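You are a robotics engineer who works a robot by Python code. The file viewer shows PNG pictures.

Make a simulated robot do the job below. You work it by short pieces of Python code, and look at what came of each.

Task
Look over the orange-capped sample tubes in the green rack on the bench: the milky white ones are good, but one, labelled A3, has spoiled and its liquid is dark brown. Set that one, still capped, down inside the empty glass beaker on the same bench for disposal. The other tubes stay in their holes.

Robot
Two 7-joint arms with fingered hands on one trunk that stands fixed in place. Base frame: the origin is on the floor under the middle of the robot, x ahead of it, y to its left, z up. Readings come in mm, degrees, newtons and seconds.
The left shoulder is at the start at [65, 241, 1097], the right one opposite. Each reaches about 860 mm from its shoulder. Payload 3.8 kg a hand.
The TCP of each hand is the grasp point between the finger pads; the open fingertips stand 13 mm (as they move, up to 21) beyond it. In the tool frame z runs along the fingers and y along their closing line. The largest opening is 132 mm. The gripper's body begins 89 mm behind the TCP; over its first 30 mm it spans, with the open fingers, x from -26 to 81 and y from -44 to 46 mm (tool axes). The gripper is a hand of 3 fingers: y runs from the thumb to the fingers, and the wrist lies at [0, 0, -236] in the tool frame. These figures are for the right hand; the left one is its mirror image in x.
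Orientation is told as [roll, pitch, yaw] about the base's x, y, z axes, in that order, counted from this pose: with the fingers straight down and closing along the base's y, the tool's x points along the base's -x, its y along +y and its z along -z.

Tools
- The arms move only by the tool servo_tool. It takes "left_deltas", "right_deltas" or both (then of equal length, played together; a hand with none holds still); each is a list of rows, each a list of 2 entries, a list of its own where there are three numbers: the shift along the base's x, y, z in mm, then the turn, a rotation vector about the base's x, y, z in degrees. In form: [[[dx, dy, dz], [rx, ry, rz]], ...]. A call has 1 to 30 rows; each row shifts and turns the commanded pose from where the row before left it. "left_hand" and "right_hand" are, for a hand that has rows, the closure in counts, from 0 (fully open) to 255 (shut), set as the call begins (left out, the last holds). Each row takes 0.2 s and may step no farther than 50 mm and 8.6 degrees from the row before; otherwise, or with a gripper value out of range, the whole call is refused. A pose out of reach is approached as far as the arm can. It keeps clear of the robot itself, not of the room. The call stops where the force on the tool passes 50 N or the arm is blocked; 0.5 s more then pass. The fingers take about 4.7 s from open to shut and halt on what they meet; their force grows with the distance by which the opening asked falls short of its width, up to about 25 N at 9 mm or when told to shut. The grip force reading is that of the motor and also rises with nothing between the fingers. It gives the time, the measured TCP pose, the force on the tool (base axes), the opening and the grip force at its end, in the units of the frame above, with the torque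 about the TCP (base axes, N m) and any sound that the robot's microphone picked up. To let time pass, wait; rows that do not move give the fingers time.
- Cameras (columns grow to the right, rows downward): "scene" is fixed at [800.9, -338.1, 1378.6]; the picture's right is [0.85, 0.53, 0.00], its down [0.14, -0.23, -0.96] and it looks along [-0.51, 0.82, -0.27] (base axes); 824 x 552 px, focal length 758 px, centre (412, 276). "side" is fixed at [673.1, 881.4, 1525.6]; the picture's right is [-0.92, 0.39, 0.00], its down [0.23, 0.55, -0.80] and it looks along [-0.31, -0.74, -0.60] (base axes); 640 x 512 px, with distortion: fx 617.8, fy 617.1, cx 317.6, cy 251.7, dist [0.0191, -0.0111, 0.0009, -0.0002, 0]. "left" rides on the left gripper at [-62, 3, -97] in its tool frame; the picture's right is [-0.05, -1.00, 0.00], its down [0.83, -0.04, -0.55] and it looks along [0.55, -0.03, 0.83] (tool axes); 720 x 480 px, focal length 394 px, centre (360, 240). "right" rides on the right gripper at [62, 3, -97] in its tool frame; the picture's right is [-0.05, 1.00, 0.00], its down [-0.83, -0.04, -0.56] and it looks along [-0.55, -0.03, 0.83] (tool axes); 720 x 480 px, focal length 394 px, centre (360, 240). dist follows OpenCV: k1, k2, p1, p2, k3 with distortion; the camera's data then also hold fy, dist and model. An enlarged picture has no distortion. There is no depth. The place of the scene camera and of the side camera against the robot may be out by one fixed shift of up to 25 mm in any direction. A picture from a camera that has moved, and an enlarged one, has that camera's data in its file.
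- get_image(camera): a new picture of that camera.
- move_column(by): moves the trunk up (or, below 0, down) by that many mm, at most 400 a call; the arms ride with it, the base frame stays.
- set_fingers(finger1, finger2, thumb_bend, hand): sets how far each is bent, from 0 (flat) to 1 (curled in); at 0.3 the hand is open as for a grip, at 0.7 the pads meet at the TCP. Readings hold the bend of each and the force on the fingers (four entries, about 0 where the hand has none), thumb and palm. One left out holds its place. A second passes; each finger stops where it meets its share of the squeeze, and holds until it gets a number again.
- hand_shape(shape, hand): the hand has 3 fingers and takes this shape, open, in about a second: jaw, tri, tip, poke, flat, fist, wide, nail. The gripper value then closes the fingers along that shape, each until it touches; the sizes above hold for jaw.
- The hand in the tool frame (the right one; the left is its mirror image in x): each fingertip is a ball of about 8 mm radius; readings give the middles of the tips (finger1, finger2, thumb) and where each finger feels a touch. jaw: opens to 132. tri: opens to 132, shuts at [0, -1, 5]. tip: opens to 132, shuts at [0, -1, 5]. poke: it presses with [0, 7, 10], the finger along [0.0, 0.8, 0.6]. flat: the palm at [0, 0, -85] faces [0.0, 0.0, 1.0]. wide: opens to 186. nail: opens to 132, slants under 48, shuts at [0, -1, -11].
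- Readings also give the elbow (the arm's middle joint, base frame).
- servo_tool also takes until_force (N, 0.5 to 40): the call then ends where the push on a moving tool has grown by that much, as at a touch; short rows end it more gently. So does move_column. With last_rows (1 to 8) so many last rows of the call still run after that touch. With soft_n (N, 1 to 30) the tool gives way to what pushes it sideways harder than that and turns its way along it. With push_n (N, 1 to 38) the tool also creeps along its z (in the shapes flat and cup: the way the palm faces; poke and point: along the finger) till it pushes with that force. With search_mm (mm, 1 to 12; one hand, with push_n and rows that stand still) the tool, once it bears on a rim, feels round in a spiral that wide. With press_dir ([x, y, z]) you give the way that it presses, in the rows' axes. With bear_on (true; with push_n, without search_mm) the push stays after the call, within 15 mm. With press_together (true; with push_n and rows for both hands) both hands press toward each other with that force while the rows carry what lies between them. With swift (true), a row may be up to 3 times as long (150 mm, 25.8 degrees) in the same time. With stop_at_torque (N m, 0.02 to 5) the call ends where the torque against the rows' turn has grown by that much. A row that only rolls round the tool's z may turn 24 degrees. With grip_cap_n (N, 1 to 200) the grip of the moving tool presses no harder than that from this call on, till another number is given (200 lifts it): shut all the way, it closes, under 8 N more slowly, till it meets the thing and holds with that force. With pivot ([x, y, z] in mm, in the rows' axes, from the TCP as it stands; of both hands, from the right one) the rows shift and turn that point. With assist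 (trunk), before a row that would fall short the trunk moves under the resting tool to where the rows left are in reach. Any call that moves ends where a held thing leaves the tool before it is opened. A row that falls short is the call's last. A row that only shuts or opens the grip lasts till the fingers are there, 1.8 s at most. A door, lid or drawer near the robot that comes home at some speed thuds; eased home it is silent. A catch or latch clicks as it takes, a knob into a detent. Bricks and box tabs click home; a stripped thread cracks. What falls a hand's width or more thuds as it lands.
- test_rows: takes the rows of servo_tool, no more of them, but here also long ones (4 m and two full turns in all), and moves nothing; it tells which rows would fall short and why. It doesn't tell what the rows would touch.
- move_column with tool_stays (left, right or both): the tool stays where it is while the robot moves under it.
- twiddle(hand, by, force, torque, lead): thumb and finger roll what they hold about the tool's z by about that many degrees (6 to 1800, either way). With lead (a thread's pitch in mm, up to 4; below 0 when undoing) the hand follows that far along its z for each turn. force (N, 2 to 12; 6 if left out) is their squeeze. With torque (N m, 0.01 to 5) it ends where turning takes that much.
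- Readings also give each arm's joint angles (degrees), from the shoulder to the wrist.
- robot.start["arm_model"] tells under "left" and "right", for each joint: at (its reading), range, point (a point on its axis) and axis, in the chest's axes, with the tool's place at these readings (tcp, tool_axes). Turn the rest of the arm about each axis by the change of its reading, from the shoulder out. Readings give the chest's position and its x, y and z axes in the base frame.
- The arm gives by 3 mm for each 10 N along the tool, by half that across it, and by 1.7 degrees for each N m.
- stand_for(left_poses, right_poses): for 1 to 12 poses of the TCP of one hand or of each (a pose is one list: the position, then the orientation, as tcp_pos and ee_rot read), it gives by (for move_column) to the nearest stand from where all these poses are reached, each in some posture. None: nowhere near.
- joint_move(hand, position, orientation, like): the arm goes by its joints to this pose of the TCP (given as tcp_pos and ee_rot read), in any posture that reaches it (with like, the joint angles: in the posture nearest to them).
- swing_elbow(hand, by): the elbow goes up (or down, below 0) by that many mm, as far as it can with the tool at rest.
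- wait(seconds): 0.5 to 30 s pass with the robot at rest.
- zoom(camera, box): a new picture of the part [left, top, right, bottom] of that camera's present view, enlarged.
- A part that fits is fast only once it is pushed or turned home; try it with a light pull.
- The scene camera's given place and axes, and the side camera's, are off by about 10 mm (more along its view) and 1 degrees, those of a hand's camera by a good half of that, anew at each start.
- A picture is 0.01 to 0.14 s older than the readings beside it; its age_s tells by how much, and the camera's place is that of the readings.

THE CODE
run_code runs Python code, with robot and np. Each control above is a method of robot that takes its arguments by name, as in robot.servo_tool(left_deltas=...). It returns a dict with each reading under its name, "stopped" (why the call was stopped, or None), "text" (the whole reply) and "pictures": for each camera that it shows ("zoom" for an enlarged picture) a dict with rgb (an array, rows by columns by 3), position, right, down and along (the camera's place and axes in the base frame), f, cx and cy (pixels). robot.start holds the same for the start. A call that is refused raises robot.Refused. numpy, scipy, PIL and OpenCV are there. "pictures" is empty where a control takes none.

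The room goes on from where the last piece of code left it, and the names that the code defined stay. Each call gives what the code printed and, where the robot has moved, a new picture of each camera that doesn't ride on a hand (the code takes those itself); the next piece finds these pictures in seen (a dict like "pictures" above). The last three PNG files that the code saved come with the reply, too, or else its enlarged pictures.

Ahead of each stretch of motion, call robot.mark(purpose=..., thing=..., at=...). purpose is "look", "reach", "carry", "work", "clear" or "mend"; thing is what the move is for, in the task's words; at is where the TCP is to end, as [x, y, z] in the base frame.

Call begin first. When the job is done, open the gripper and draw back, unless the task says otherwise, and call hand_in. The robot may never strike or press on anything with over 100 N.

Request:
begin()

```text
The code runs in /workdir/runs/start0.
clock: 0.0
left_tcp_pos: [257.9, 269.1, 1278.9]
left_ee_rot: [0.0, 0.0, -0.1]
left_force: [-0.8, -0.1, 0.4]
left_moment: [0.01, 0.0, 0.03]
left_finger_gap: 131.8
left_finger_force: 0.1
left_shape: jaw
left_bend: [0.3, 0.3, 0.3]
left_finger forces: [0.0, 0.0, 0.0, 0.1, 0.0, 0.1]
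left_fingertips: [[-11.7, 73.9, 4.3], [12.2, 74.1, 5.4], [0.2, -75.2, 3.7]]
left_joint angles: [41.2, 145.1, 27.0, 95.7, -24.1, 115.2, -50.2]
left_elbow: [52.7, 423.7, 1363.7]
right_tcp_pos: [301.2, 42.4, 1218.5]
right_ee_rot: [0.1, 0.0, 0.1]
right_force: [0.4, -0.4, 0.5]
right_moment: [-0.03, 0.02, -0.01]
right_finger_gap: 132.2
right_finger_force: 0.1
right_shape: jaw
right_bend: [0.3, 0.3, 0.3]
right_finger forces: [0.1, 0.0, 0.0, 0.1, 0.0, 0.0]
right_fingertips: [[11.5, 74.2, 5.4], [-11.9, 74.2, 4.8], [-0.3, -74.6, 4.0]]
right_joint angles: [144.2, 33.5, -51.8, 89.1, 126.0, -115.2, 13.7]
right_elbow: [341.4, -218.5, 1314.0]
trunk travel left (down, up): [-405.0, 77.0]
chest position: [31.8, -0.8, 1104.6]
chest axes: [[0.9192, -0.0004, -0.3938], [0.0004, 1.0, 0.0], [0.3938, -0.0002, 0.9192]]
at 0 s; pictures: scene, side
```

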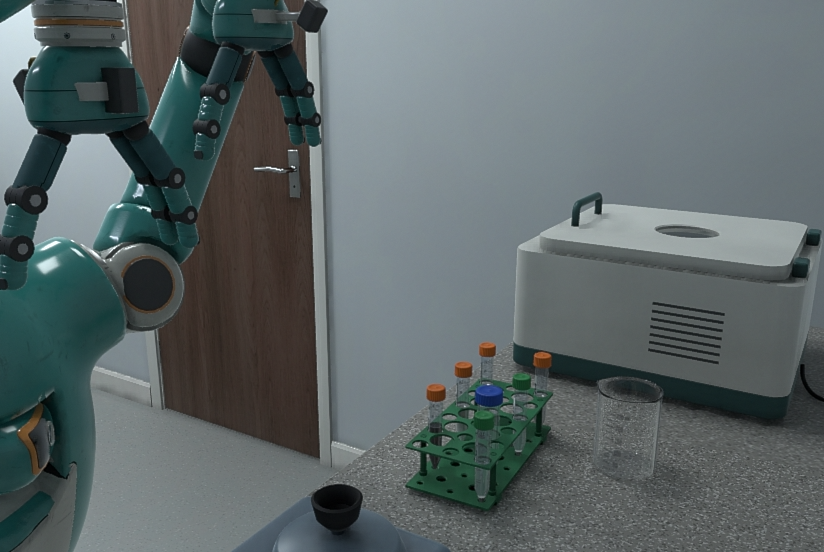

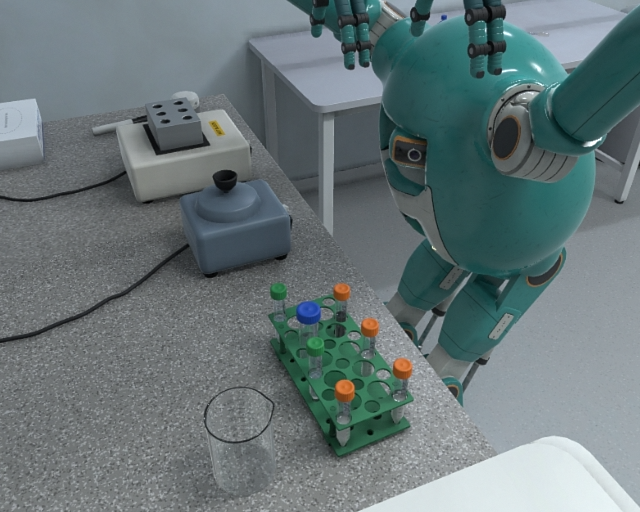

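```python
from PIL import Image
import cv2
def sv(p,n): Image.fromarray(np.asarray(p['rgb']).astype(np.uint8)).save(n)
z1=robot.zoom(camera='scene',box=[390,325,580,515])['pictures']['zoom']; sv(z1,'z1.png')
z2=robot.zoom(camera='side',box=[250,270,440,465])['pictures']['zoom']; sv(z2,'z2.png')
for z in (z1,z2): print({k:(v if k!='rgb' else v.shape) for k,v in z.items()})
print(robot.start.keys())
print(robot.start['arm_model'])
for c,z in robot.start['pictures'].items(): print(c,{k:(v if k!='rgb' else v.shape) for k,v in z.items()})
pl=robot.get_image(camera='left')['pictures']['left']; pr=robot.get_image(camera='right')['pictures']['right']
Image.fromarray(np.vstack([pl['rgb'],pr['rgb']])).save('h.png')
```

```text
{'position': array([ 800.9, -338.1, 1378.6]), 'right': array([0.8473, 0.5311, 0.    ]), 'down': array([ 0.1432, -0.2284, -0.963 ]), 'along': array([-0.5114,  0.8159, -0.2696]), 'f': 2203.1, 'cx': 199.9, 'cy': -142.4, 'age_s': 0.061, 'rgb': (552, 824, 3)}
{'position': array([ 673.1,  881.4, 1525.6]), 'right': array([-0.9219,  0.3874,  0.    ]), 'down': array([ 0.231 ,  0.5497, -0.8028]), 'along': array([-0.311 , -0.7401, -0.5963]), 'f': 1625.5, 'cx': 247.9, 'cy': -48.3, 'age_s': 0.082, 'rgb': (512, 640, 3)}
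dict_keys(['stopped', 'text', 'clock', 'left_tcp_pos', 'left_ee_rot', 'left_force', 'left_moment', 'left_finger_gap', 'left_finger_force', 'left_shape', 'left_bend', 'left_finger forces', 'left_fingertips', 'left_joint angles', 'left_elbow', 'right_tcp_pos', 'right_ee_rot', 'right_force', 'right_moment', 'right_finger_gap', 'right_finger_force', 'right_shape', 'right_bend', 'right_finger forces', 'right_fingertips', 'right_joint angles', 'right_elbow', 'trunk travel left (down, up)', 'chest position', 'chest axes', 'pictures', 'arm_model'])
{'left': {'at': [41.25, 145.06, 27.03, 95.69, -24.1, 115.16, -50.18], 'range': [[-66.0, 170.0], [-23.0, 147.0], [-147.0, 147.0], [2.0, 144.0], [-164.0, 164.0], [-115.0, 115.0], [-172.0, 172.0]], 'point': [[20.0, 173.9, 0.0], [33.5, 241.4, 4.8], [-5.7, 301.2, 70.0], [-84.2, 425.2, 244.0], [-50.0, 386.8, 329.4], [45.4, 269.7, 464.1], [67.1, 269.6, 413.6]], 'axis': [[0.0, -0.9553, -0.2955], [0.7519, -0.1948, 0.6298], [0.4047, -0.6178, -0.6742], [0.8053, 0.59, -0.0573], [-0.4712, 0.5785, -0.6658], [0.5883, 0.7686, 0.2515], [-0.3945, 0.0013, 0.9189]], 'slides': [False, False, False, False, False, False, False], 'tcp': [138.6, 269.4, 247.0], 'tool_axes': [[-0.9189, -0.0007, -0.3945], [-0.0002, 1.0, -0.0015], [0.3945, -0.0013, -0.9189]]}, 'right': {'at': [144.19, 33.45, -51.79, 89.06, 125.97, -115.17, 13.66], 'range': [[-66.0, 170.0], [-23.0, 147.0], [-147.0, 147.0], [2.0, 144.0], [-164.0, 164.0], [-115.0, 115.0], [-172.0, 172.0]], 'point': [[20.0, -173.9, 0.0], [31.9, -232.0, 35.3], [86.3, -235.6, 115.2], [202.0, -218.0, 310.4], [184.1, -135.8, 364.0], [110.5, 42.2, 426.0], [132.2, 42.2, 375.5]], 'axis': [[0.0, -0.9553, 0.2955], [0.811, -0.1729, -0.5589], [0.5616, -0.0375, 0.8265], [-0.7386, -0.473, 0.4804], [-0.3637, 0.8796, 0.3068], [0.8932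, 0.2359, 0.3827], [0.3938, 0.0, -0.9192]], 'slides': [False, False, False, False, False, False, False], 'tcp': [203.6, 42.2, 208.8], 'tool_axes': [[-0.9192, 0.0003, -0.3938], [0.0003, 1.0, 0.0001], [0.3938, 0.0, -0.9192]]}}
scene {'position': array([ 800.9, -338.1, 1378.6]), 'right': array([0.8473, 0.5311, 0.    ]), 'down': array([ 0.1432, -0.2284, -0.963 ]), 'along': array([-0.5114,  0.8159, -0.2696]), 'f': 758.3, 'cx': 412.0, 'cy': 276.0, 'age_s': 0.061, 'rgb': (552, 824, 3)}
right {'position': array([ 239.3,   46.8, 1314.1]), 'right': array([5.140e-02, 9.987e-01, 5.000e-04]), 'down': array([ 0.8296, -0.043 ,  0.5567]), 'along': array([ 0.556 , -0.0282, -0.8307]), 'f': 394.5, 'cx': 360.0, 'cy': 240.0, 'age_s': 0.015, 'rgb': (480, 720, 3)}
left {'position': array([ 318.3,  274.2, 1375.6]), 'right': array([ 0.0526, -0.9986,  0.0016]), 'down': array([-0.8318, -0.0429,  0.5534]), 'along': array([-0.5526, -0.0303, -0.8329]), 'f': 394.5, 'cx': 360.0, 'cy': 240.0, 'age_s': 0.021, 'rgb': (480, 720, 3)}
side {'position': array([ 673.1,  881.4, 1525.6]), 'right': array([-0.9219,  0.3874,  0.    ]), 'down': array([ 0.231 ,  0.5497, -0.8028]), 'along': array([-0.311 , -0.7401, -0.5963]), 'f': 617.8, 'cx': 317.6, 'cy': 251.7, 'fy': 617.1, 'dist': array([ 0.0191, -0.0111,  0.0009, -0.0002,  0.    ]), 'model': 'radial', 'age_s': 0.082, 'rgb': (512, 640, 3)}
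at 0 s; pictures: z1.png, z2.png, h.png
```

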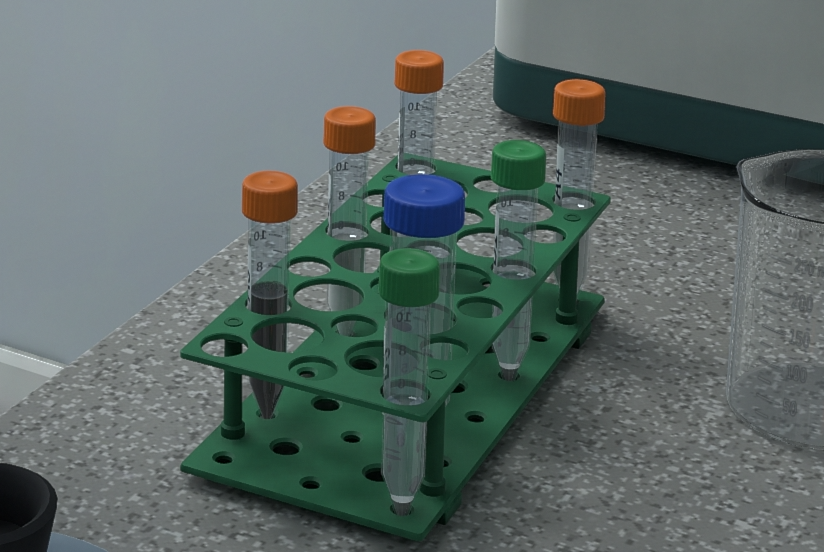

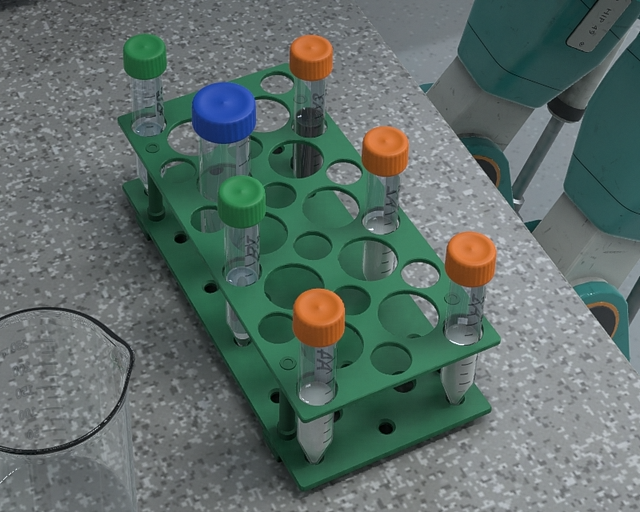

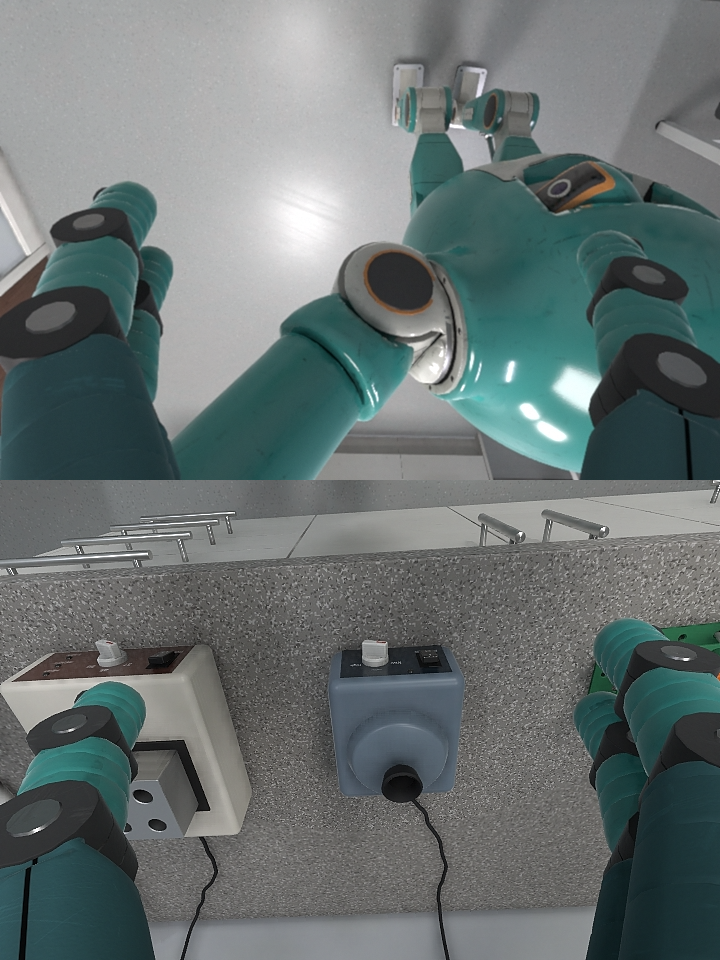

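```python
def ray(p,u,v):
    if 'dist' in p:
        K=np.array([[p['f'],0,p['cx']],[0,p['fy'],p['cy']],[0,0,1]])
        x,y=cv2.undistortPoints(np.array([[[u,v]]],float),K,p['dist'])[0,0]
    else: x,y=(u-p['cx'])/p['f'],(v-p['cy'])/p['f']
    d=p['along']+x*p['right']+y*p['down']
    return np.array(p['position'],float),d/np.linalg.norm(d)
def tri(*rs):
    A=np.zeros((3,3));b=np.zeros(3)
    for o,d in rs:
        M=np.eye(3)-np.outer(d,d);A+=M;b+=M@o
    X=np.linalg.solve(A,b)
    return X,[round(float(np.linalg.norm(np.cross(X-o,d))),1) for o,d in rs]
def proj(p,X):
    v=np.array(X)-p['position'];z=v@p['along']
    return np.array([p['cx']+p['f']*(v@p['right'])/z,p['cy']+p['f']*(v@p['down'])/z])
def onz(p,u,v,z):
    o,d=ray(p,u,v);return o+d*(z-o[2])/d[2]
np.set_printoptions(precision=1,suppress=True)
caps={'A3':((270,181),(311,46)),'o2':((349,115),(385,140)),'o3':((419,58),(471,247)),'o4':((580,88),(319,306)),'g1':((409,262),(145,46)),'blue':((425,190),(224,101)),'g2':((519,150),(241,190)),
'top c1':((181,353),(292,61)),'top c2':((427,411),(118,119)),'top c3':((610,195),(306,413)),'bot c3':((604,297),(304,485))}
for k,(a,b) in caps.items(): print(k,*tri(ray(z1,*a),ray(z2,*b)))
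z3=robot.zoom(camera='side',box=[310,275,380,345])['pictures']['zoom']; sv(z3,'z3.png')
z4=robot.zoom(camera='scene',box=[560,360,700,500])['pictures']['zoom']; sv(z4,'z4.png')
z5=robot.zoom(camera='side',box=[175,375,305,505])['pictures']['zoom']; sv(z5,'z5.png')
```

```text
A3 [ 410.5  341.2 1027.4] [3.9, 3.9]
o2 [ 406.7  413.6 1028.2] [4.7, 4.7]
o3 [ 403.   485.7 1029.1] [4.9, 4.9]
o4 [ 475.6  491.4 1029.5] [3.7, 3.7]
g1 [ 484.7  310.6 1026.3] [2.5, 2.5]
blue [ 465.1  363.8 1028.8] [3.1, 3.1]
g2 [ 479.4  419.1 1028.4] [3.3, 3.3]
top c1 [399.1 292.5 974.2] [2.1, 2.1]
top c2 [497.9 301.3 975.7] [2.2, 2.2]
top c3 [486.2 502.4 979.3] [2.3, 2.3]
bot c3 [486.  502.4 930.7] [2.3, 2.3]
at 0 s; pictures: z3.png, z4.png, z5.png
```

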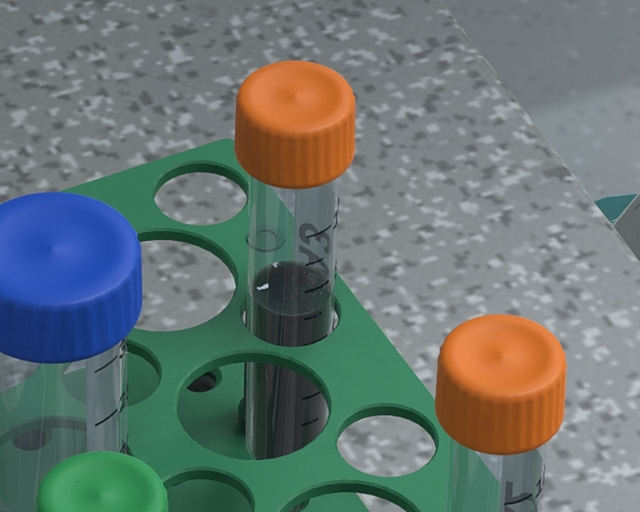

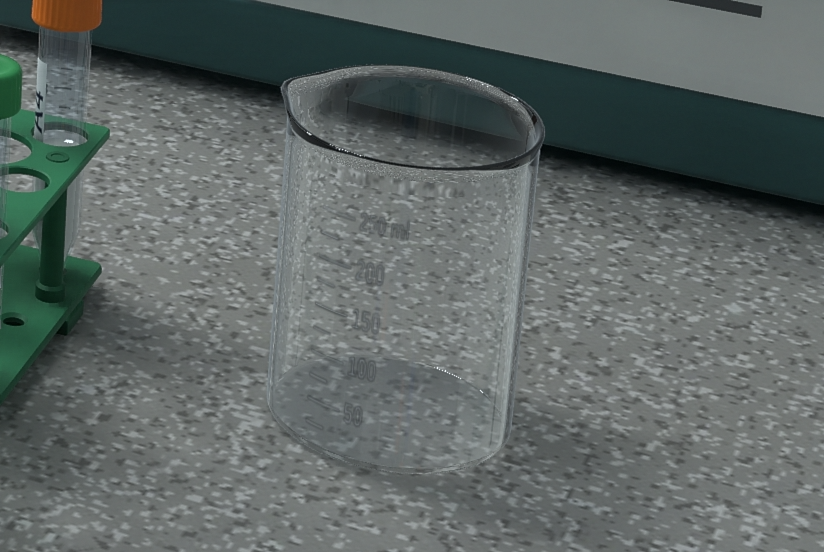

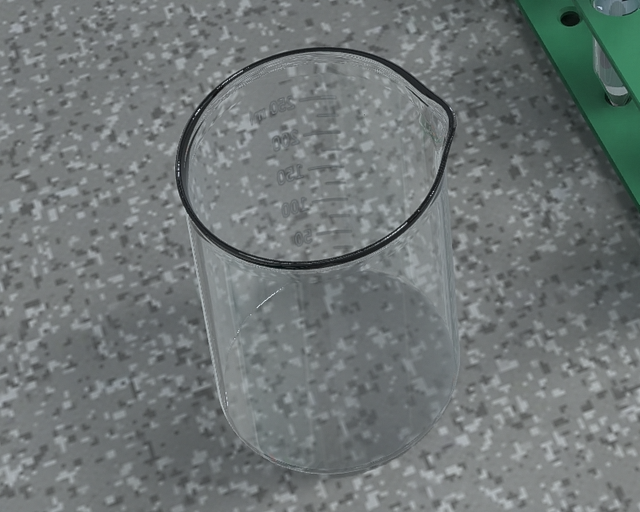

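```python
from scipy.spatial.transform import Rotation as Rot
from scipy.optimize import least_squares
print('rim',*tri(ray(z4,415,117),ray(z5,313,157)))
print('base',*tri(ray(z4,388,416),ray(z5,338,372)))
rim=tri(ray(z4,415,117),ray(z5,313,157))[0]
print('diam',258/z4['f']*((rim-z4['position'])@z4['along']),267/z5['f']*((rim-z5['position'])@z5['along']))
A3=np.array([410.5,341.2,1027.4])
print('cap d',119/z3['f']*((A3-z3['position'])@z3['along']),'tube d',90/z3['f']*((A3-[0,0,25]-z3['position'])@z3['along']))
print('tip',*tri(ray(z1,509,378),ray(z2,244,343)))
R0=np.diag([-1.,1,-1])
def Rtool(e): return Rot.from_euler('xyz',e,degrees=True).as_matrix()@R0
def eul(R): return Rot.from_matrix(R@R0.T).as_euler('xyz',degrees=True)
s=robot.start
def tips(s,h): return np.array(s[h+'_tcp_pos'])+np.array(s[h+'_fingertips'])@Rtool(s[h+'_ee_rot']).T
za=robot.zoom(camera='scene',box=[0,20,400,300])['pictures']['zoom']
zb=robot.zoom(camera='side',box=[290,0,530,130])['pictures']['zoom']
for z,n in((za,'za.png'),(zb,'zb.png')):
    im=z['rgb'].copy()
    for h in('left','right'):
        for t in tips(s,h):
            u=proj(z,t); r=8*z['f']/((t-z['position'])@z['along'])
            cv2.circle(im,(int(u[0]),int(u[1])),int(r),(255,0,0),1); print(n,h,t,u)
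    Image.fromarray(im).save(n)
```

```text
rim [ 588.7  475.7 1018. ] [1.5, 1.5]
base [588.5 473.8 921.8] [1.3, 1.3]
diam 75.04908824709256 68.76019911596484
cap d 20.51439845888136 tube d 15.81217178158629
tip [478.7 419.3 927.7] [2.6, 2.6]
za.png left [ 269.7  343.  1274.6] [657.8 274.9]
za.png left [ 245.8  343.2 1273.5] [625.4 274.1]
za.png left [ 257.6  193.9 1275.2] [452.9 303.2]
za.png right [ 289.6  116.6 1213.2] [388.8 465.4]
za.png right [ 313.   116.6 1213.8] [425.7 470.8]
za.png right [ 301.6  -32.2 1214.4] [102.9 550.4]
zb.png left [ 269.7  343.  1274.6] [473.8 238.9]
zb.png left [ 245.8  343.2 1273.5] [522.7 233.4]
zb.png left [ 257.6  193.9 1275.2] [318.3 126.6]
zb.png right [ 289.6  116.6 1213.2] [182.  209.7]
zb.png right [ 313.   116.6 1213.8] [141.8 214.8]
zb.png right [ 301.6  -32.2 1214.4] [ 54.1 127.5]
at 0 s; pictures: za.png, zb.png
```

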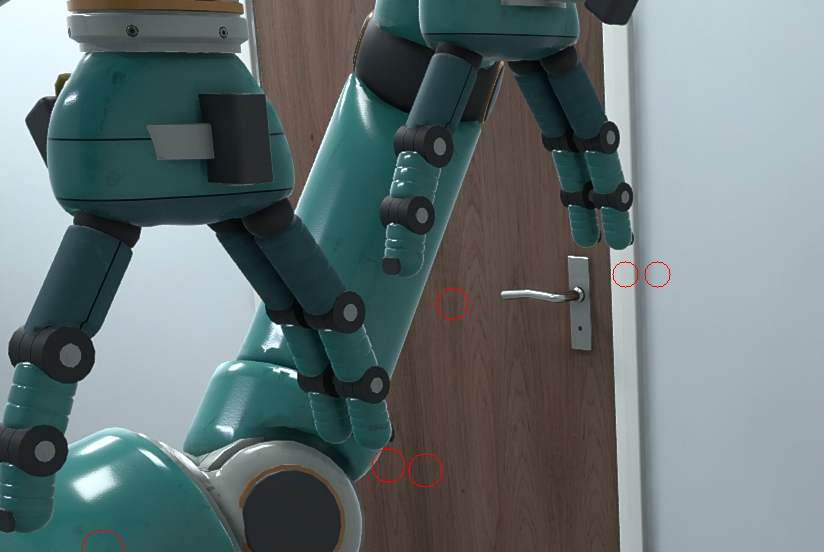

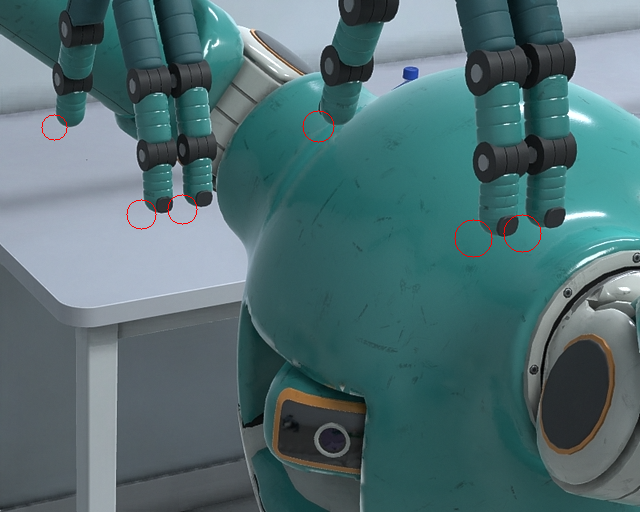

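```python
T=np.vstack([tips(s,'left'),tips(s,'right')])
known=[('scene',za,T[i],uv) for i,uv in enumerate([(619,235),(585,234),(405,262),(335,427),(373,432),(30,511)])]+[('side',zb,T[i],uv) for i,uv in enumerate([(498,217),(546,210),(338,108),(199,192),(158,198),(70,114)])]
pts={k:[('scene',z1,a),('side',z2,b)] for k,(a,b) in caps.items()}
pts['rim']=[('scene',z4,(415,117)),('side',z5,(313,157))]
pts['base']=[('scene',z4,(388,416)),('side',z5,(338,372))]
pts['tip']=[('scene',z1,(509,378)),('side',z2,(244,343))]
P0=robot.start['pictures']
pts['vortex']=[('scene',P0['scene'],(336.5,497)),('side',P0['side'],(224.5,176)),('right',pr,(402,304))]
cams=['scene','side','right','left']
def corr(c,p,x):
    i=cams.index(c); t=x[6*i:6*i+3]; r=x[6*i+3:6*i+6]
    B=np.array([p['right'],p['down'],p['along']]).T
    B2=B@Rot.from_rotvec(r,degrees=True).as_matrix()
    q=dict(p); q['position']=p['position']+B@t+(x[24:27] if i<2 else 0); q['right'],q['down'],q['along']=B2.T
    return q
def fit():
    names=list(pts)
    X0=[tri(*[ray(p,*uv) for c,p,uv in pts[k]])[0] for k in names]
    def res(x):
        r=[]
        for c,p,X,uv in known:
            o,d=ray(corr(c,p,x),*uv); r+=list(np.cross(X-o,d)/1.0)
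        for j,k in enumerate(names):
            X=x[27+3*j:30+3*j]
            for c,p,uv in pts[k]:
                o,d=ray(corr(c,p,x),*uv); r+=list(np.cross(X-o,d)/(1.5 if k in('rim','base','tip','vortex') else 0.6))
        for i in range(4):
            m=1 if i<2 else .55
            r+=list(x[6*i:6*i+3]/np.array([6,6,10])/m)+list(x[6*i+3:6*i+6]/0.7/m)
        r+=list(x[24:27]/13)
        return np.array(r)
    sol=least_squares(res,np.r_[np.zeros(27),np.ravel(X0)])
    x=sol.x; print('cost',sol.cost); print(x[:24].reshape(4,6),x[24:27])
    sd=np.sqrt(np.diag(np.linalg.inv(sol.jac.T@sol.jac)))
    W={k:x[27+3*j:30+3*j] for j,k in enumerate(names)}
    for j,k in enumerate(names): print(k,W[k],sd[27+3*j:30+3*j])
    return x,W
xc,W=fit()
print(s['text'])
```

```text
cost 14.31556667052341
[[ 0.   3.9 19.1 -0.3  0.5  0.8]
 [-5.5 -3.4 -1.7  0.1  0.   0.1]
 [-1.9  3.2 -1.  -0.3 -0.2  0.1]
 [ 0.   0.   0.  -0.   0.  -0. ]] [  7.2   5.5 -11.8]
A3 [ 423.9  340.8 1015.2] [1.9 1.5 1.7]
o2 [ 419.9  412.7 1014.6] [2.1 1.6 1.8]
o3 [ 416.1  484.5 1014.1] [2.2 1.7 1.9]
o4 [ 487.8  488.4 1013.4] [2.3 1.9 2.2]
g1 [ 497.3  308.4 1014.1] [2.  1.6 1.9]
blue [ 477.7  361.6 1015.6] [2.1 1.6 1.9]
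g2 [ 491.8  416.1 1013.9] [2.2 1.8 2.1]
top c1 [412.6 293.2 963.8] [2.2 1.5 1.8]
top c2 [510.  299.5 964.3] [2.3 1.7 2.1]
top c3 [498.1 499.6 963.5] [2.6 1.9 2.4]
bot c3 [497.8 500.  915.4] [2.9 2.  2.6]
rim [ 600.   470.1 1001.1] [2.7 2.7 3. ]
base [599.5 469.8 906.2] [3.2 2.6 3.3]
tip [490.7 417.2 914.5] [2.9 2.3 2.7]
vortex [ 495.    69.  1050.4] [1.8 1.9 1.9]
clock: 0.0
left_tcp_pos: [257.9, 269.1, 1278.9]
left_ee_rot: [0.0, 0.0, -0.1]
left_force: [-0.8, -0.1, 0.4]
left_moment: [0.01, 0.0, 0.03]
left_finger_gap: 131.8
left_finger_force: 0.1
left_shape: jaw
left_bend: [0.3, 0.3, 0.3]
left_finger forces: [0.0, 0.0, 0.0, 0.1, 0.0, 0.1]
left_fingertips: [[-11.7, 73.9, 4.3], [12.2, 74.1, 5.4], [0.2, -75.2, 3.7]]
left_joint angles: [41.2, 145.1, 27.0, 95.7, -24.1, 115.2, -50.2]
left_elbow: [52.7, 423.7, 1363.7]
right_tcp_pos: [301.2, 42.4, 1218.5]
right_ee_rot: [0.1, 0.0, 0.1]
right_force: [0.4, -0.4, 0.5]
right_moment: [-0.03, 0.02, -0.01]
right_finger_gap: 132.2
right_finger_force: 0.1
right_shape: jaw
right_bend: [0.3, 0.3, 0.3]
right_finger forces: [0.1, 0.0, 0.0, 0.1, 0.0, 0.0]
right_fingertips: [[11.5, 74.2, 5.4], [-11.9, 74.2, 4.8], [-0.3, -74.6, 4.0]]
right_joint angles: [144.2, 33.5, -51.8, 89.1, 126.0, -115.2, 13.7]
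right_elbow: [341.4, -218.5, 1314.0]
trunk travel left (down, up): [-405.0, 77.0]
chest position: [31.8, -0.8, 1104.6]
chest axes: [[0.9192, -0.0004, -0.3938], [0.0004, 1.0, 0.0], [0.3938, -0.0002, 0.9192]]
at 0 s; pictures: none, as the robot has not moved
```

```python
sc=corr('scene',P0['scene'],xc)
print('centrifuge base',onz(sc,513,362,906),onz(sc,783,420,906))
def seg(p0,e0,p1,e1):
    rv=Rot.from_matrix(Rtool(e1)@Rtool(e0).T).as_rotvec(degrees=True)
    return [list(map(float,np.array(p1)-p0)),list(map(float,rv))]
for yaw in (0,20):
  for tilt in (0,-12):
    way=[(s['left_tcp_pos'],s['left_ee_rot']),([424,341,1070],[0,0,yaw]),([424,341,1011],[0,0,yaw]),([424,341,1085],[0,0,yaw]),([430,345,1140],[0,0,yaw]),([578,460,1135],[0,tilt,yaw]),([600,470,1010],[0,tilt,yaw])]
    rows=[seg(*way[i],*way[i+1]) for i in range(len(way)-1)]
    print(yaw,tilt,robot.test_rows(left_deltas=rows)['text'])
    print(robot.stand_for(left_poses=[list(p)+list(e) for p,e in way[1:]])['text'])
```

```text
centrifuge base [361.2 691.4 906. ] [741.1 685.3 906. ]
0 0 left hand would fall short: row 5, 6 (row 5: joint 2 at its end (1 is at the shoulder); short by 39.0 mm and 0.0 degrees; another posture of the arm reaches the last pose; with assist the robot looks for a place from which the rows are in reach)
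left fingertips at the last pose, as now bent (base frame): [[610.0, 544.0, 1004.0], [586.0, 544.0, 1004.0], [599.0, 395.0, 1005.0]]
by: None
0 -12 every row is in reach
left fingertips at the last pose, as now bent (base frame): [[611.0, 544.0, 1007.0], [588.0, 544.0, 1002.0], [600.0, 395.0, 1006.0]]
by: 0.0
20 0 left hand would fall short: row 5, 6 (row 5: joint 2 at its end (1 is at the shoulder); short by 39.0 mm and 0.0 degrees; another posture of the arm reaches the last pose; with assist the robot looks for a place from which the rows are in reach)
left fingertips at the last pose, as now bent (base frame): [[584.0, 544.0, 1004.0], [562.0, 536.0, 1004.0], [624.0, 400.0, 1005.0]]
by: None
20 -12 every row is in reach
left fingertips at the last pose, as now bent (base frame): [[585.0, 544.0, 1007.0], [563.0, 536.0, 1002.0], [625.0, 400.0, 1006.0]]
by: 0.0
at 0 s; pictures: scene, side
```

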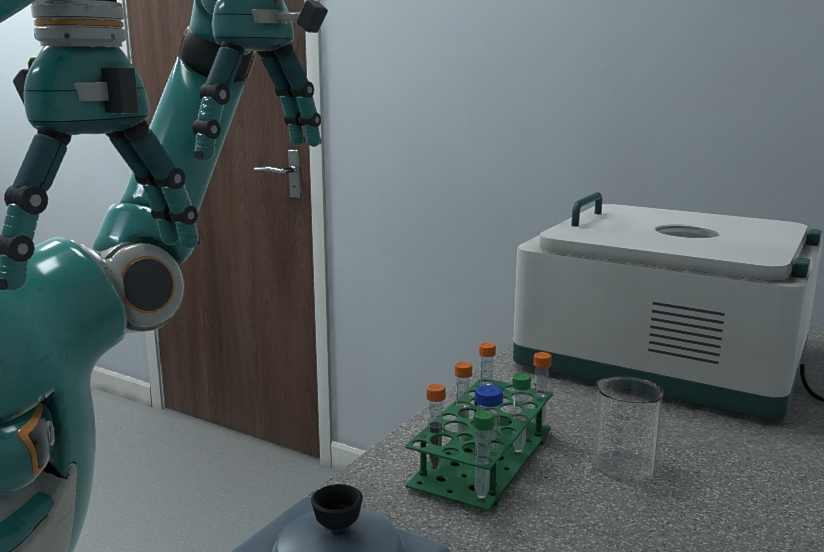

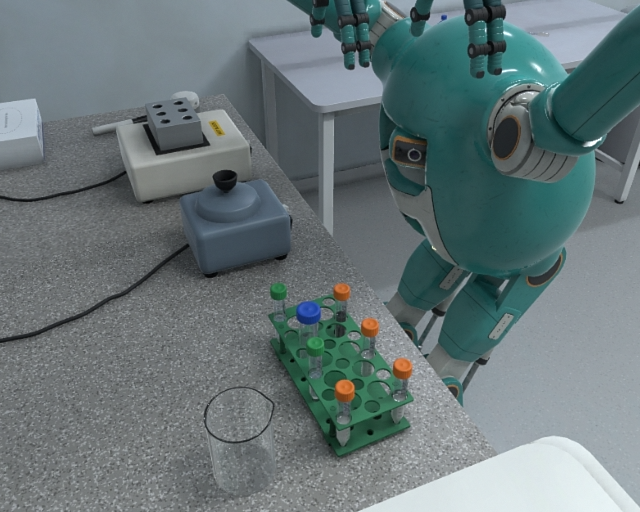

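```python
cmd_p=np.array(s['left_tcp_pos'],float); cmd_e=np.array(s['left_ee_rot'],float)
def show(r):
    for k in ('stopped','clock','left_tcp_pos','left_ee_rot','left_force','left_moment','left_finger_gap','left_finger_force','left_bend','left_finger forces','left_fingertips','left_joint angles'): print(k,r.get(k))
    for l in r['text'].splitlines():
        if not l.startswith(('left_','right_','clock','chest','trunk')) or 'touch' in l: print('>>',l)
def mkrows(P,E):
    p,e=cmd_p,cmd_e; rows=[]
    for q,f in zip(P,E): rows.append(seg(p,e,q,f)); p,e=np.array(q,float),np.array(f,float)
    return rows
def play(P,E,**kw):
    global cmd_p,cmd_e,last
    r=robot.servo_tool(left_deltas=mkrows(P,E),**kw); last=r
    if r['stopped']: cmd_p,cmd_e=np.array(r['left_tcp_pos'],float),np.array(r['left_ee_rot'],float)
    else: cmd_p,cmd_e=np.array(P[-1],float),np.array(E[-1],float)
    show(r); return r
def ease(n):
    t=np.arange(1,n+1)/n; return t*t*(3-2*t)
def bez(C,u):
    C=[np.array(c,float) for c in C]
    while len(C)>1: C=[a*(1-u)+b*u for a,b in zip(C[:-1],C[1:])]
    return C[0]
goal=np.array([424,340,1048.])
U=ease(16)
P=[bez([cmd_p,[350,310,1240],[424,340,1160],goal],u) for u in U]; E=[cmd_e*(1-u) for u in U]
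t=robot.test_rows(left_deltas=mkrows(P,E))['text']; print(t)
if 'every row' in t:
    robot.mark(purpose='reach',thing='spoiled tube A3',at=[424,340,1011])
    r=play(P,E,left_hand=165)
    h1=robot.get_image(camera='left')['pictures']['left']; sv(h1,'h1.png')
    a1=robot.zoom(camera='scene',box=[360,290,520,430])['pictures']['zoom']; sv(a1,'a1.png')
    b1=robot.zoom(camera='side',box=[280,215,410,335])['pictures']['zoom']; sv(b1,'b1.png')
```

```text
every row is in reach
left fingertips at the last pose, as now bent (base frame): [[434.0, 415.0, 1042.0], [410.0, 414.0, 1042.0], [423.0, 266.0, 1043.0]]
stopped None
clock 3.6
left_tcp_pos [422.4, 340.6, 1047.3]
left_ee_rot [0.0, 0.0, -0.1]
left_force [0.4, -0.2, 0.0]
left_moment [-0.02, 0.03, 0.01]
left_finger_gap 45.4
left_finger_force 0.1
left_bend [0.56, 0.56, 0.56]
left_finger forces [0.1, 0.0, 0.0, 0.0, 0.0, 0.0]
left_fingertips [[-11.6, 31.5, 4.8], [11.8, 31.5, 4.2], [-0.2, -31.8, 5.2]]
left_joint angles [7.7, 134.6, 22.3, 104.7, -49.0, 80.7, -61.3]
>> left joints allow a turn about the tool's z of: [110.0, -240.0]
at 4 s; pictures: scene, side, h1.png, a1.png, b1.png
```

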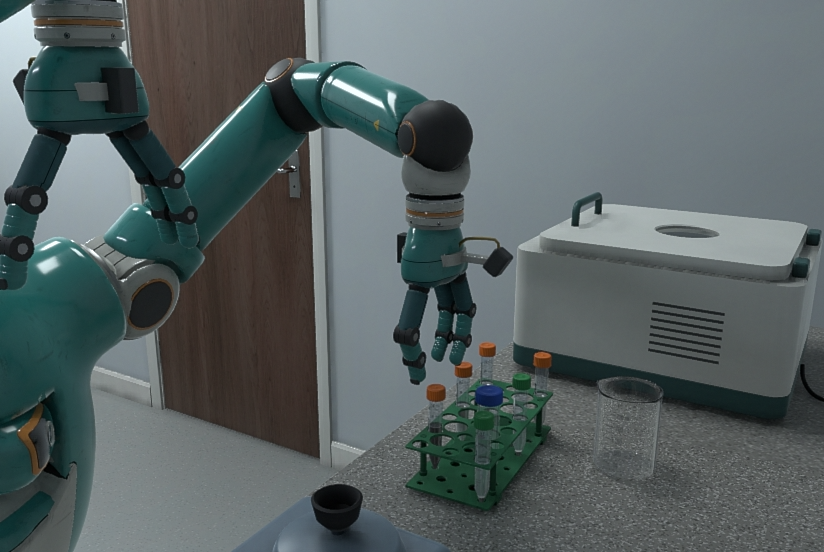

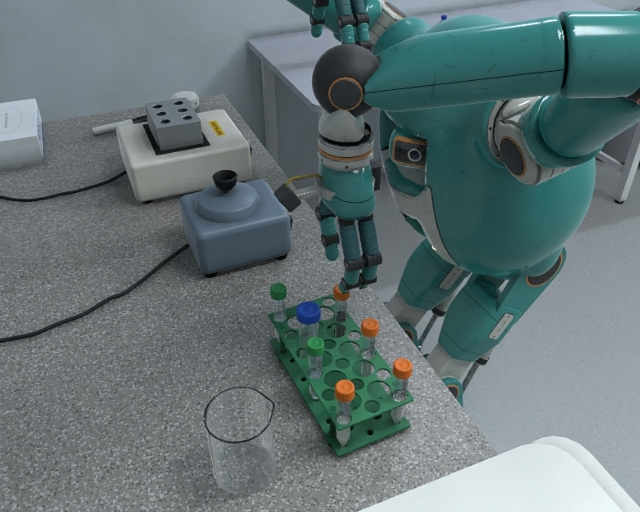

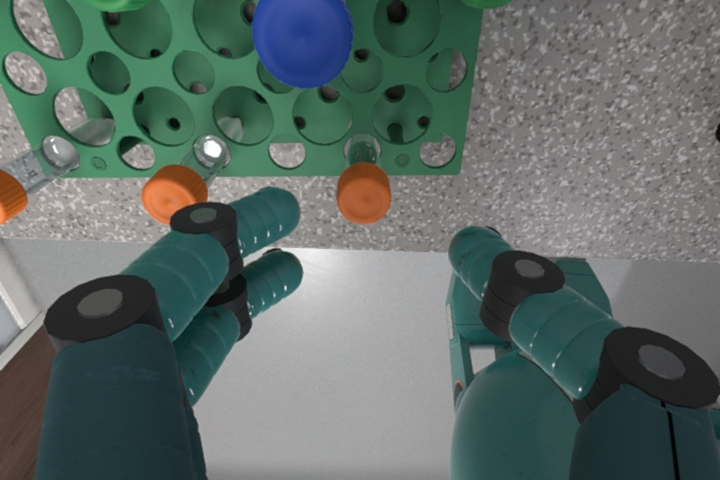

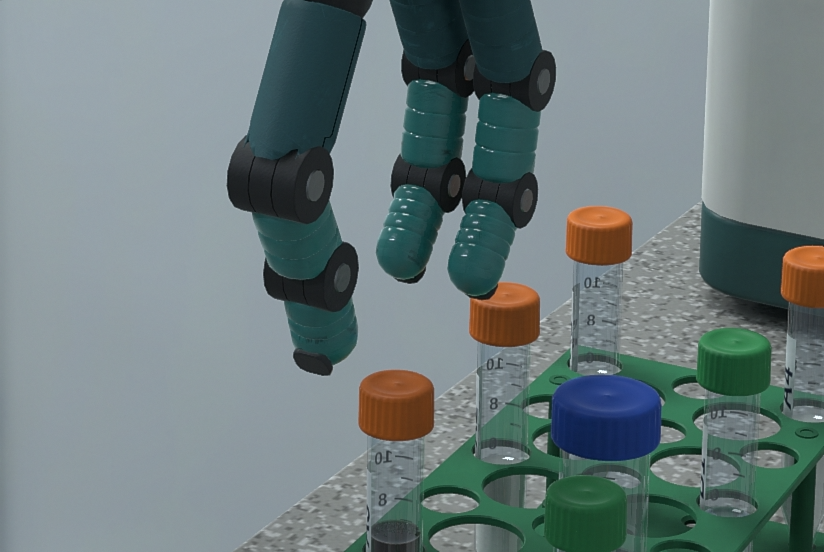

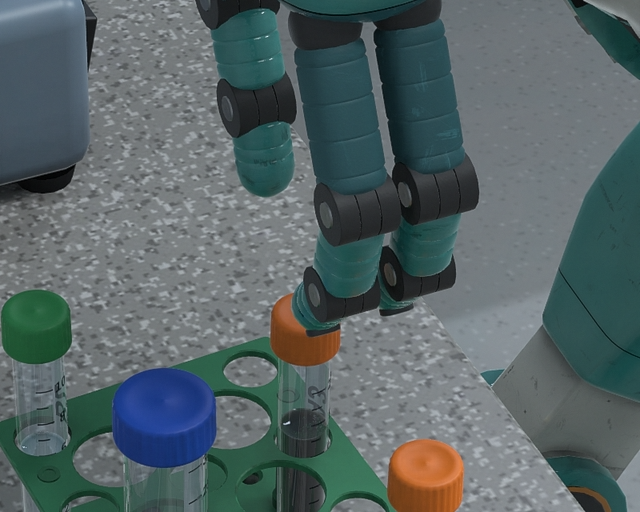

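```python
T1=tips(r,'left')
known+=[('scene',a1,T1[0],(476,268)),('scene',a1,T1[1],(403,254)),('scene',a1,T1[2],(327,335)),('side',b1,T1[2],(266,170)),('side',b1,T1[0],(320,303)),
('left',h1,T1[0],(273,213)),('left',h1,T1[1],(280,273)),('left',h1,T1[2],(474,252))]
pts['A3'].append(('left',h1,(364,198))); pts['o2'].append(('left',h1,(168,201))); pts['blue'].append(('left',h1,(303,37))); pts['top c1'].append(('left',h1,(460,175)))
xc,W=fit()
print(T1)
for t in T1: print(proj(h1,t),proj(corr('left',h1,xc),t),proj(corr('scene',a1,xc),t),proj(corr('side',b1,xc),t))
ca=corr('scene',a1,xc)
for dz in (0,10,13,15): print(dz,proj(ca,W['A3']+[5,-9,-dz]))
cz=corr('scene',z1,xc)
for dz in (95,100,105,110): print(dz,proj(cz,W['A3']+[0,0,-dz]))
print(r['chest position'],r['chest axes'])
```

```text
cost 26.25023892690333
[[-1.7  3.2 18.  -0.3  0.7  0.4]
 [-6.3 -1.9 -4.2  0.1  0.   0. ]
 [-1.1  3.5 -1.3 -0.3 -0.1  0. ]
 [-3.7 -8.1 -4.2  0.1 -0.2  0.1]] [  7.   6. -11.]
A3 [ 425.1  343.8 1015.8] [0.6 0.6 0.7]
o2 [ 421.   416.  1015.6] [0.7 0.7 0.7]
o3 [ 417.1  487.7 1015.3] [0.8 0.9 0.9]
o4 [ 489.1  491.9 1015. ] [0.8 0.9 0.9]
g1 [ 498.3  311.5 1014.9] [0.7 0.9 0.8]
blue [ 478.4  364.7 1016.5] [0.6 0.7 0.8]
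g2 [ 492.9  419.5 1015.1] [0.7 0.9 0.8]
top c1 [413.8 295.6 964.3] [0.7 0.7 0.8]
top c2 [511.1 302.7 965. ] [0.8 0.9 0.9]
top c3 [499.5 503.3 965.1] [0.8 0.9 1. ]
bot c3 [499.3 503.8 917. ] [0.9 0.9 1.1]
rim [ 601.3  474.3 1003. ] [1.3 1.9 1.6]
base [601.1 473.9 908. ] [1.3 1.7 1.7]
tip [492.1 420.8 915.6] [1.3 1.7 1.6]
vortex [ 495.8   70.5 1050.4] [1.3 1.7 1.4]
[[ 434.1  372.1 1042.5]
 [ 410.7  372.1 1043.1]
 [ 422.5  308.8 1042.1]]
[254.5 180.4] [272.3 210.6] [476.2 266.8] [320.1 304.7]
[261.1 248.4] [277.2 273.5] [403.4 248.8] [394.7 282.8]
[464.6 223.4] [474.5 249.8] [325.  337.7] [266.4 172.5]
0 [397.7 399.8]
10 [397.5 433.4]
13 [397.5 443.5]
15 [397.4 450.1]
95 [269.5 407.7]
100 [269.5 419.2]
105 [269.4 430.7]
110 [269.3 442.2]
[31.8, -0.8, 1104.5] [[0.9192, 0.0, -0.3938], [0.0, 1.0, 0.0], [0.3938, 0.0, 0.9192]]
at 4 s; pictures: none, as the robot has not moved
```

```python
cmd_p=np.array(r['left_tcp_pos'],float); cmd_e=np.zeros(3)
goal=np.array([425.0,341.5,1014.0])
robot.mark(purpose='reach',thing='spoiled tube A3',at=goal.tolist())
U=ease(5)
P=[bez([cmd_p,goal+[0,0,18],goal],u) for u in U]
r=play(P,[cmd_e]*5,left_hand=190)
h2=robot.get_image(camera='left')['pictures']['left']; sv(h2,'h2.png')
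a2=robot.zoom(camera='scene',box=[380,340,500,440])['pictures']['zoom']; sv(a2,'a2.png')
print(tips(r,'left'))
```

```text
stopped None
clock 4.9
left_tcp_pos [425.3, 341.3, 1013.8]
left_ee_rot [0.0, 0.0, -0.1]
left_force [0.6, -1.2, 1.0]
left_moment [0.02, -0.01, 0.04]
left_finger_gap 34.3
left_finger_force 0.0
left_bend [0.6, 0.6, 0.59]
left_finger forces [0.0, 0.0, 0.0, 0.1, 0.0, 0.1]
left_fingertips [[-11.9, 25.0, 5.3], [11.0, 25.7, 5.5], [0.2, -26.1, 3.6]]
left_joint angles [4.3, 134.2, 21.3, 107.5, -51.2, 75.5, -60.5]
>> left joints allow a turn about the tool's z of: [120.0, -240.0]
[[ 437.2  366.3 1008.5]
 [ 414.3  367.  1008.3]
 [ 425.1  315.2 1010.2]]
at 5 s; pictures: scene, side, h2.png, a2.png
```

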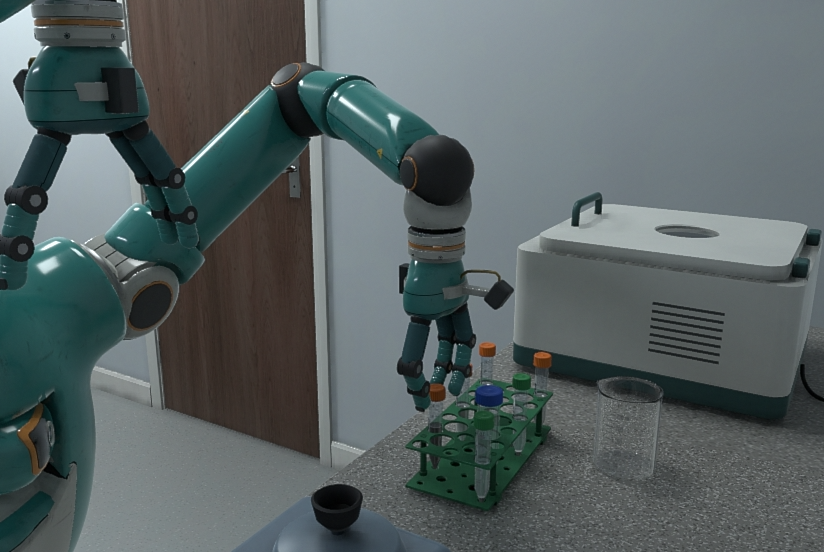

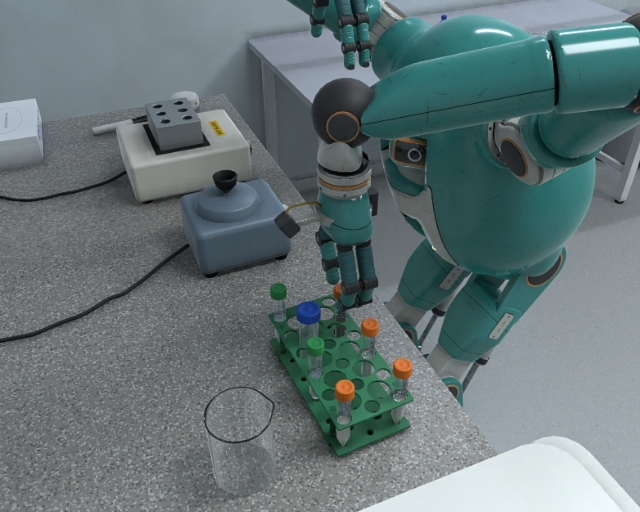

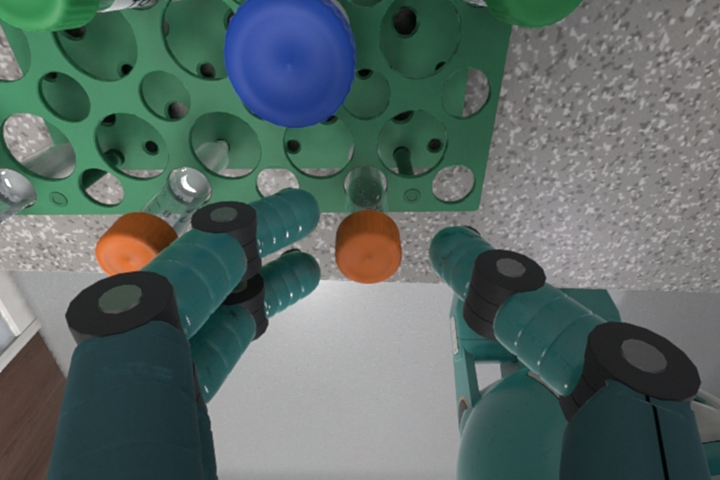

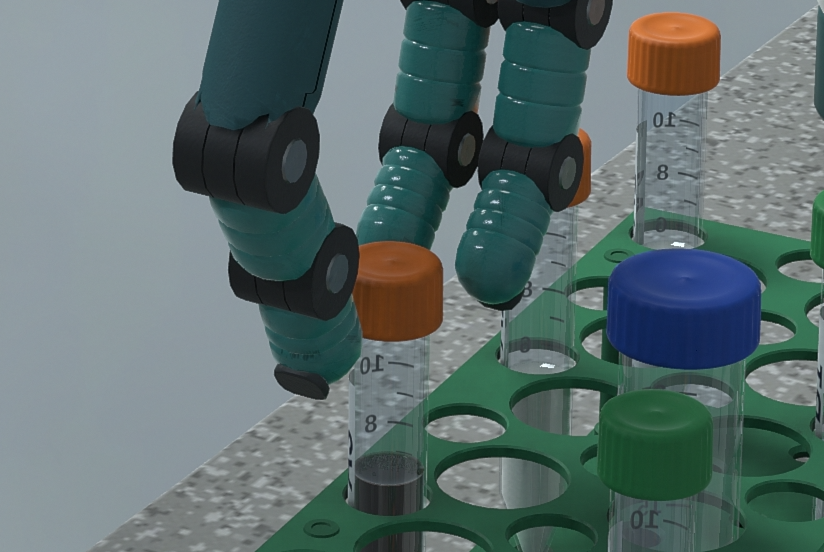

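```python
r=play([cmd_p]*3,[cmd_e]*3,left_hand=255,grip_cap_n=10)
h3=robot.get_image(camera='left')['pictures']['left']; sv(h3,'h3.png')
a3=robot.zoom(camera='scene',box=[360,360,520,490])['pictures']['zoom']; sv(a3,'a3.png')
print(tips(r,'left'))
```

```text
stopped None
clock 6.9
left_tcp_pos [425.3, 341.5, 1014.0]
left_ee_rot [0.0, 0.0, -0.1]
left_force [-0.7, 0.8, 0.3]
left_moment [0.0, 0.0, -0.02]
left_finger_gap 13.0
left_finger_force 9.6
left_bend [0.67, 0.67, 0.66]
left_finger forces [5.2, 3.7, 0.0, 0.0, 8.5, 0.1]
left_fingertips [[-12.2, 14.0, 4.7], [12.8, 12.8, 4.8], [0.1, -14.6, 3.5]]
left_joint angles [4.4, 134.2, 21.3, 107.5, -51.2, 75.6, -60.5]
>> left_touch: [[-8.7, 8.8, 4.7], [6.2, 8.9, 4.2], [-1.1, -8.3, 3.4]]
>> left joints allow a turn about the tool's z of: [120.0, -240.0]
[[ 437.5  355.5 1009.3]
 [ 412.5  354.3 1009.2]
 [ 425.2  326.9 1010.5]]
at 7 s; pictures: scene, side, h3.png, a3.png
```

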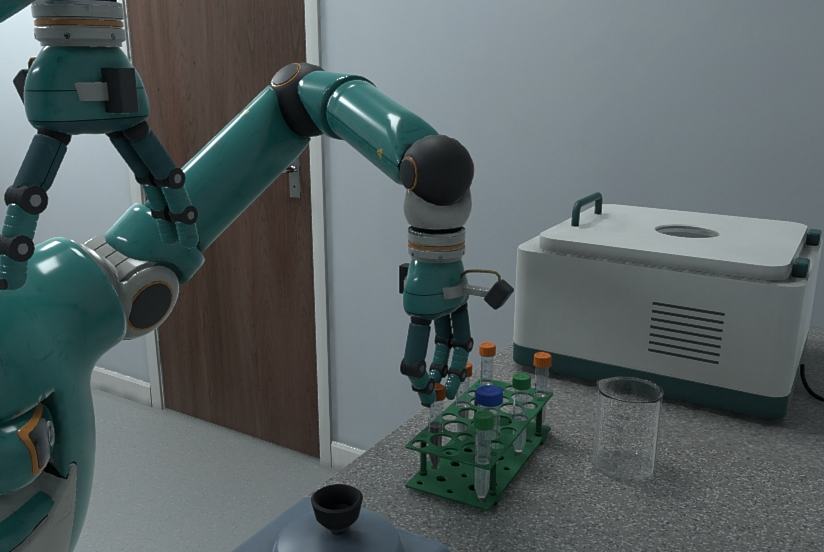

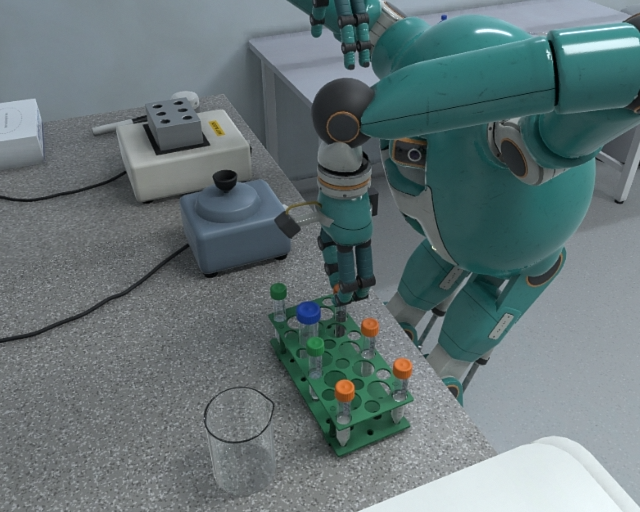

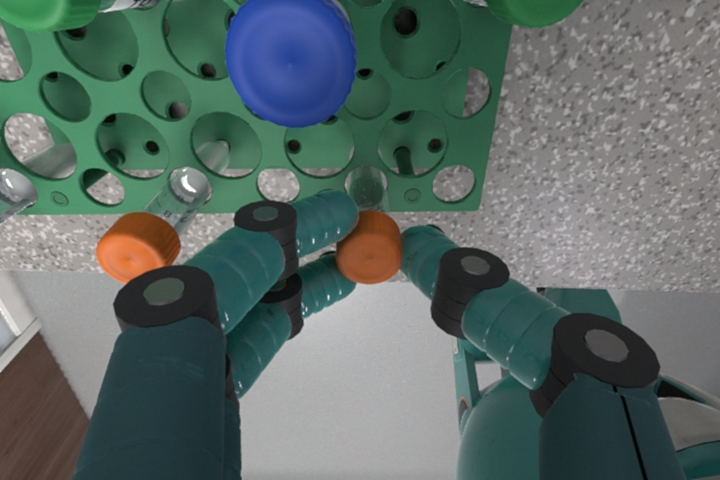

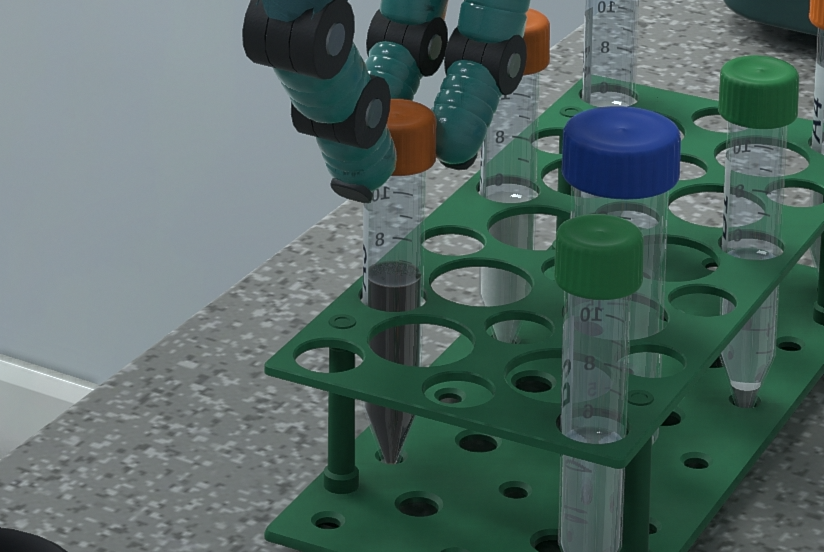

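```python
robot.mark(purpose='carry',thing='spoiled tube A3',at=[425,341.5,1126])
dz=np.cumsum([3,7,10,12,13,14,15,15,13,10])
P=[cmd_p+[0,0,d] for d in dz]
r=play(P,[cmd_e]*len(P))
h4=robot.get_image(camera='left')['pictures']['left']; sv(h4,'h4.png')
a4=robot.zoom(camera='scene',box=[360,260,520,400])['pictures']['zoom']; sv(a4,'a4.png')
b4=robot.zoom(camera='side',box=[285,200,405,320])['pictures']['zoom']; sv(b4,'b4.png')
print(tips(r,'left'))
```

```text
stopped None
clock 9.2
left_tcp_pos [426.1, 340.4, 1127.4]
left_ee_rot [0.0, -0.1, -0.1]
left_force [0.3, -0.1, -0.1]
left_moment [-0.03, 0.03, -0.01]
left_finger_gap 13.0
left_finger_force 10.3
left_bend [0.67, 0.67, 0.66]
left_finger forces [5.0, 3.8, 0.0, 0.1, 8.6, 0.1]
left_fingertips [[-12.2, 14.0, 4.7], [12.8, 12.8, 4.8], [0.1, -14.6, 3.5]]
left_joint angles [9.0, 137.1, 28.9, 93.6, -45.1, 93.2, -64.1]
>> left_touch: [[-8.0, 10.2, 5.4], [6.5, 9.0, 5.0], [-1.2, -7.6, 4.2]]
>> left joints allow a turn about the tool's z of: [110.0, -240.0]
[[ 438.3  354.4 1122.7]
 [ 413.3  353.2 1122.6]
 [ 426.   325.8 1123.9]]
at 9 s; pictures: scene, side, h4.png, a4.png, b4.png
```

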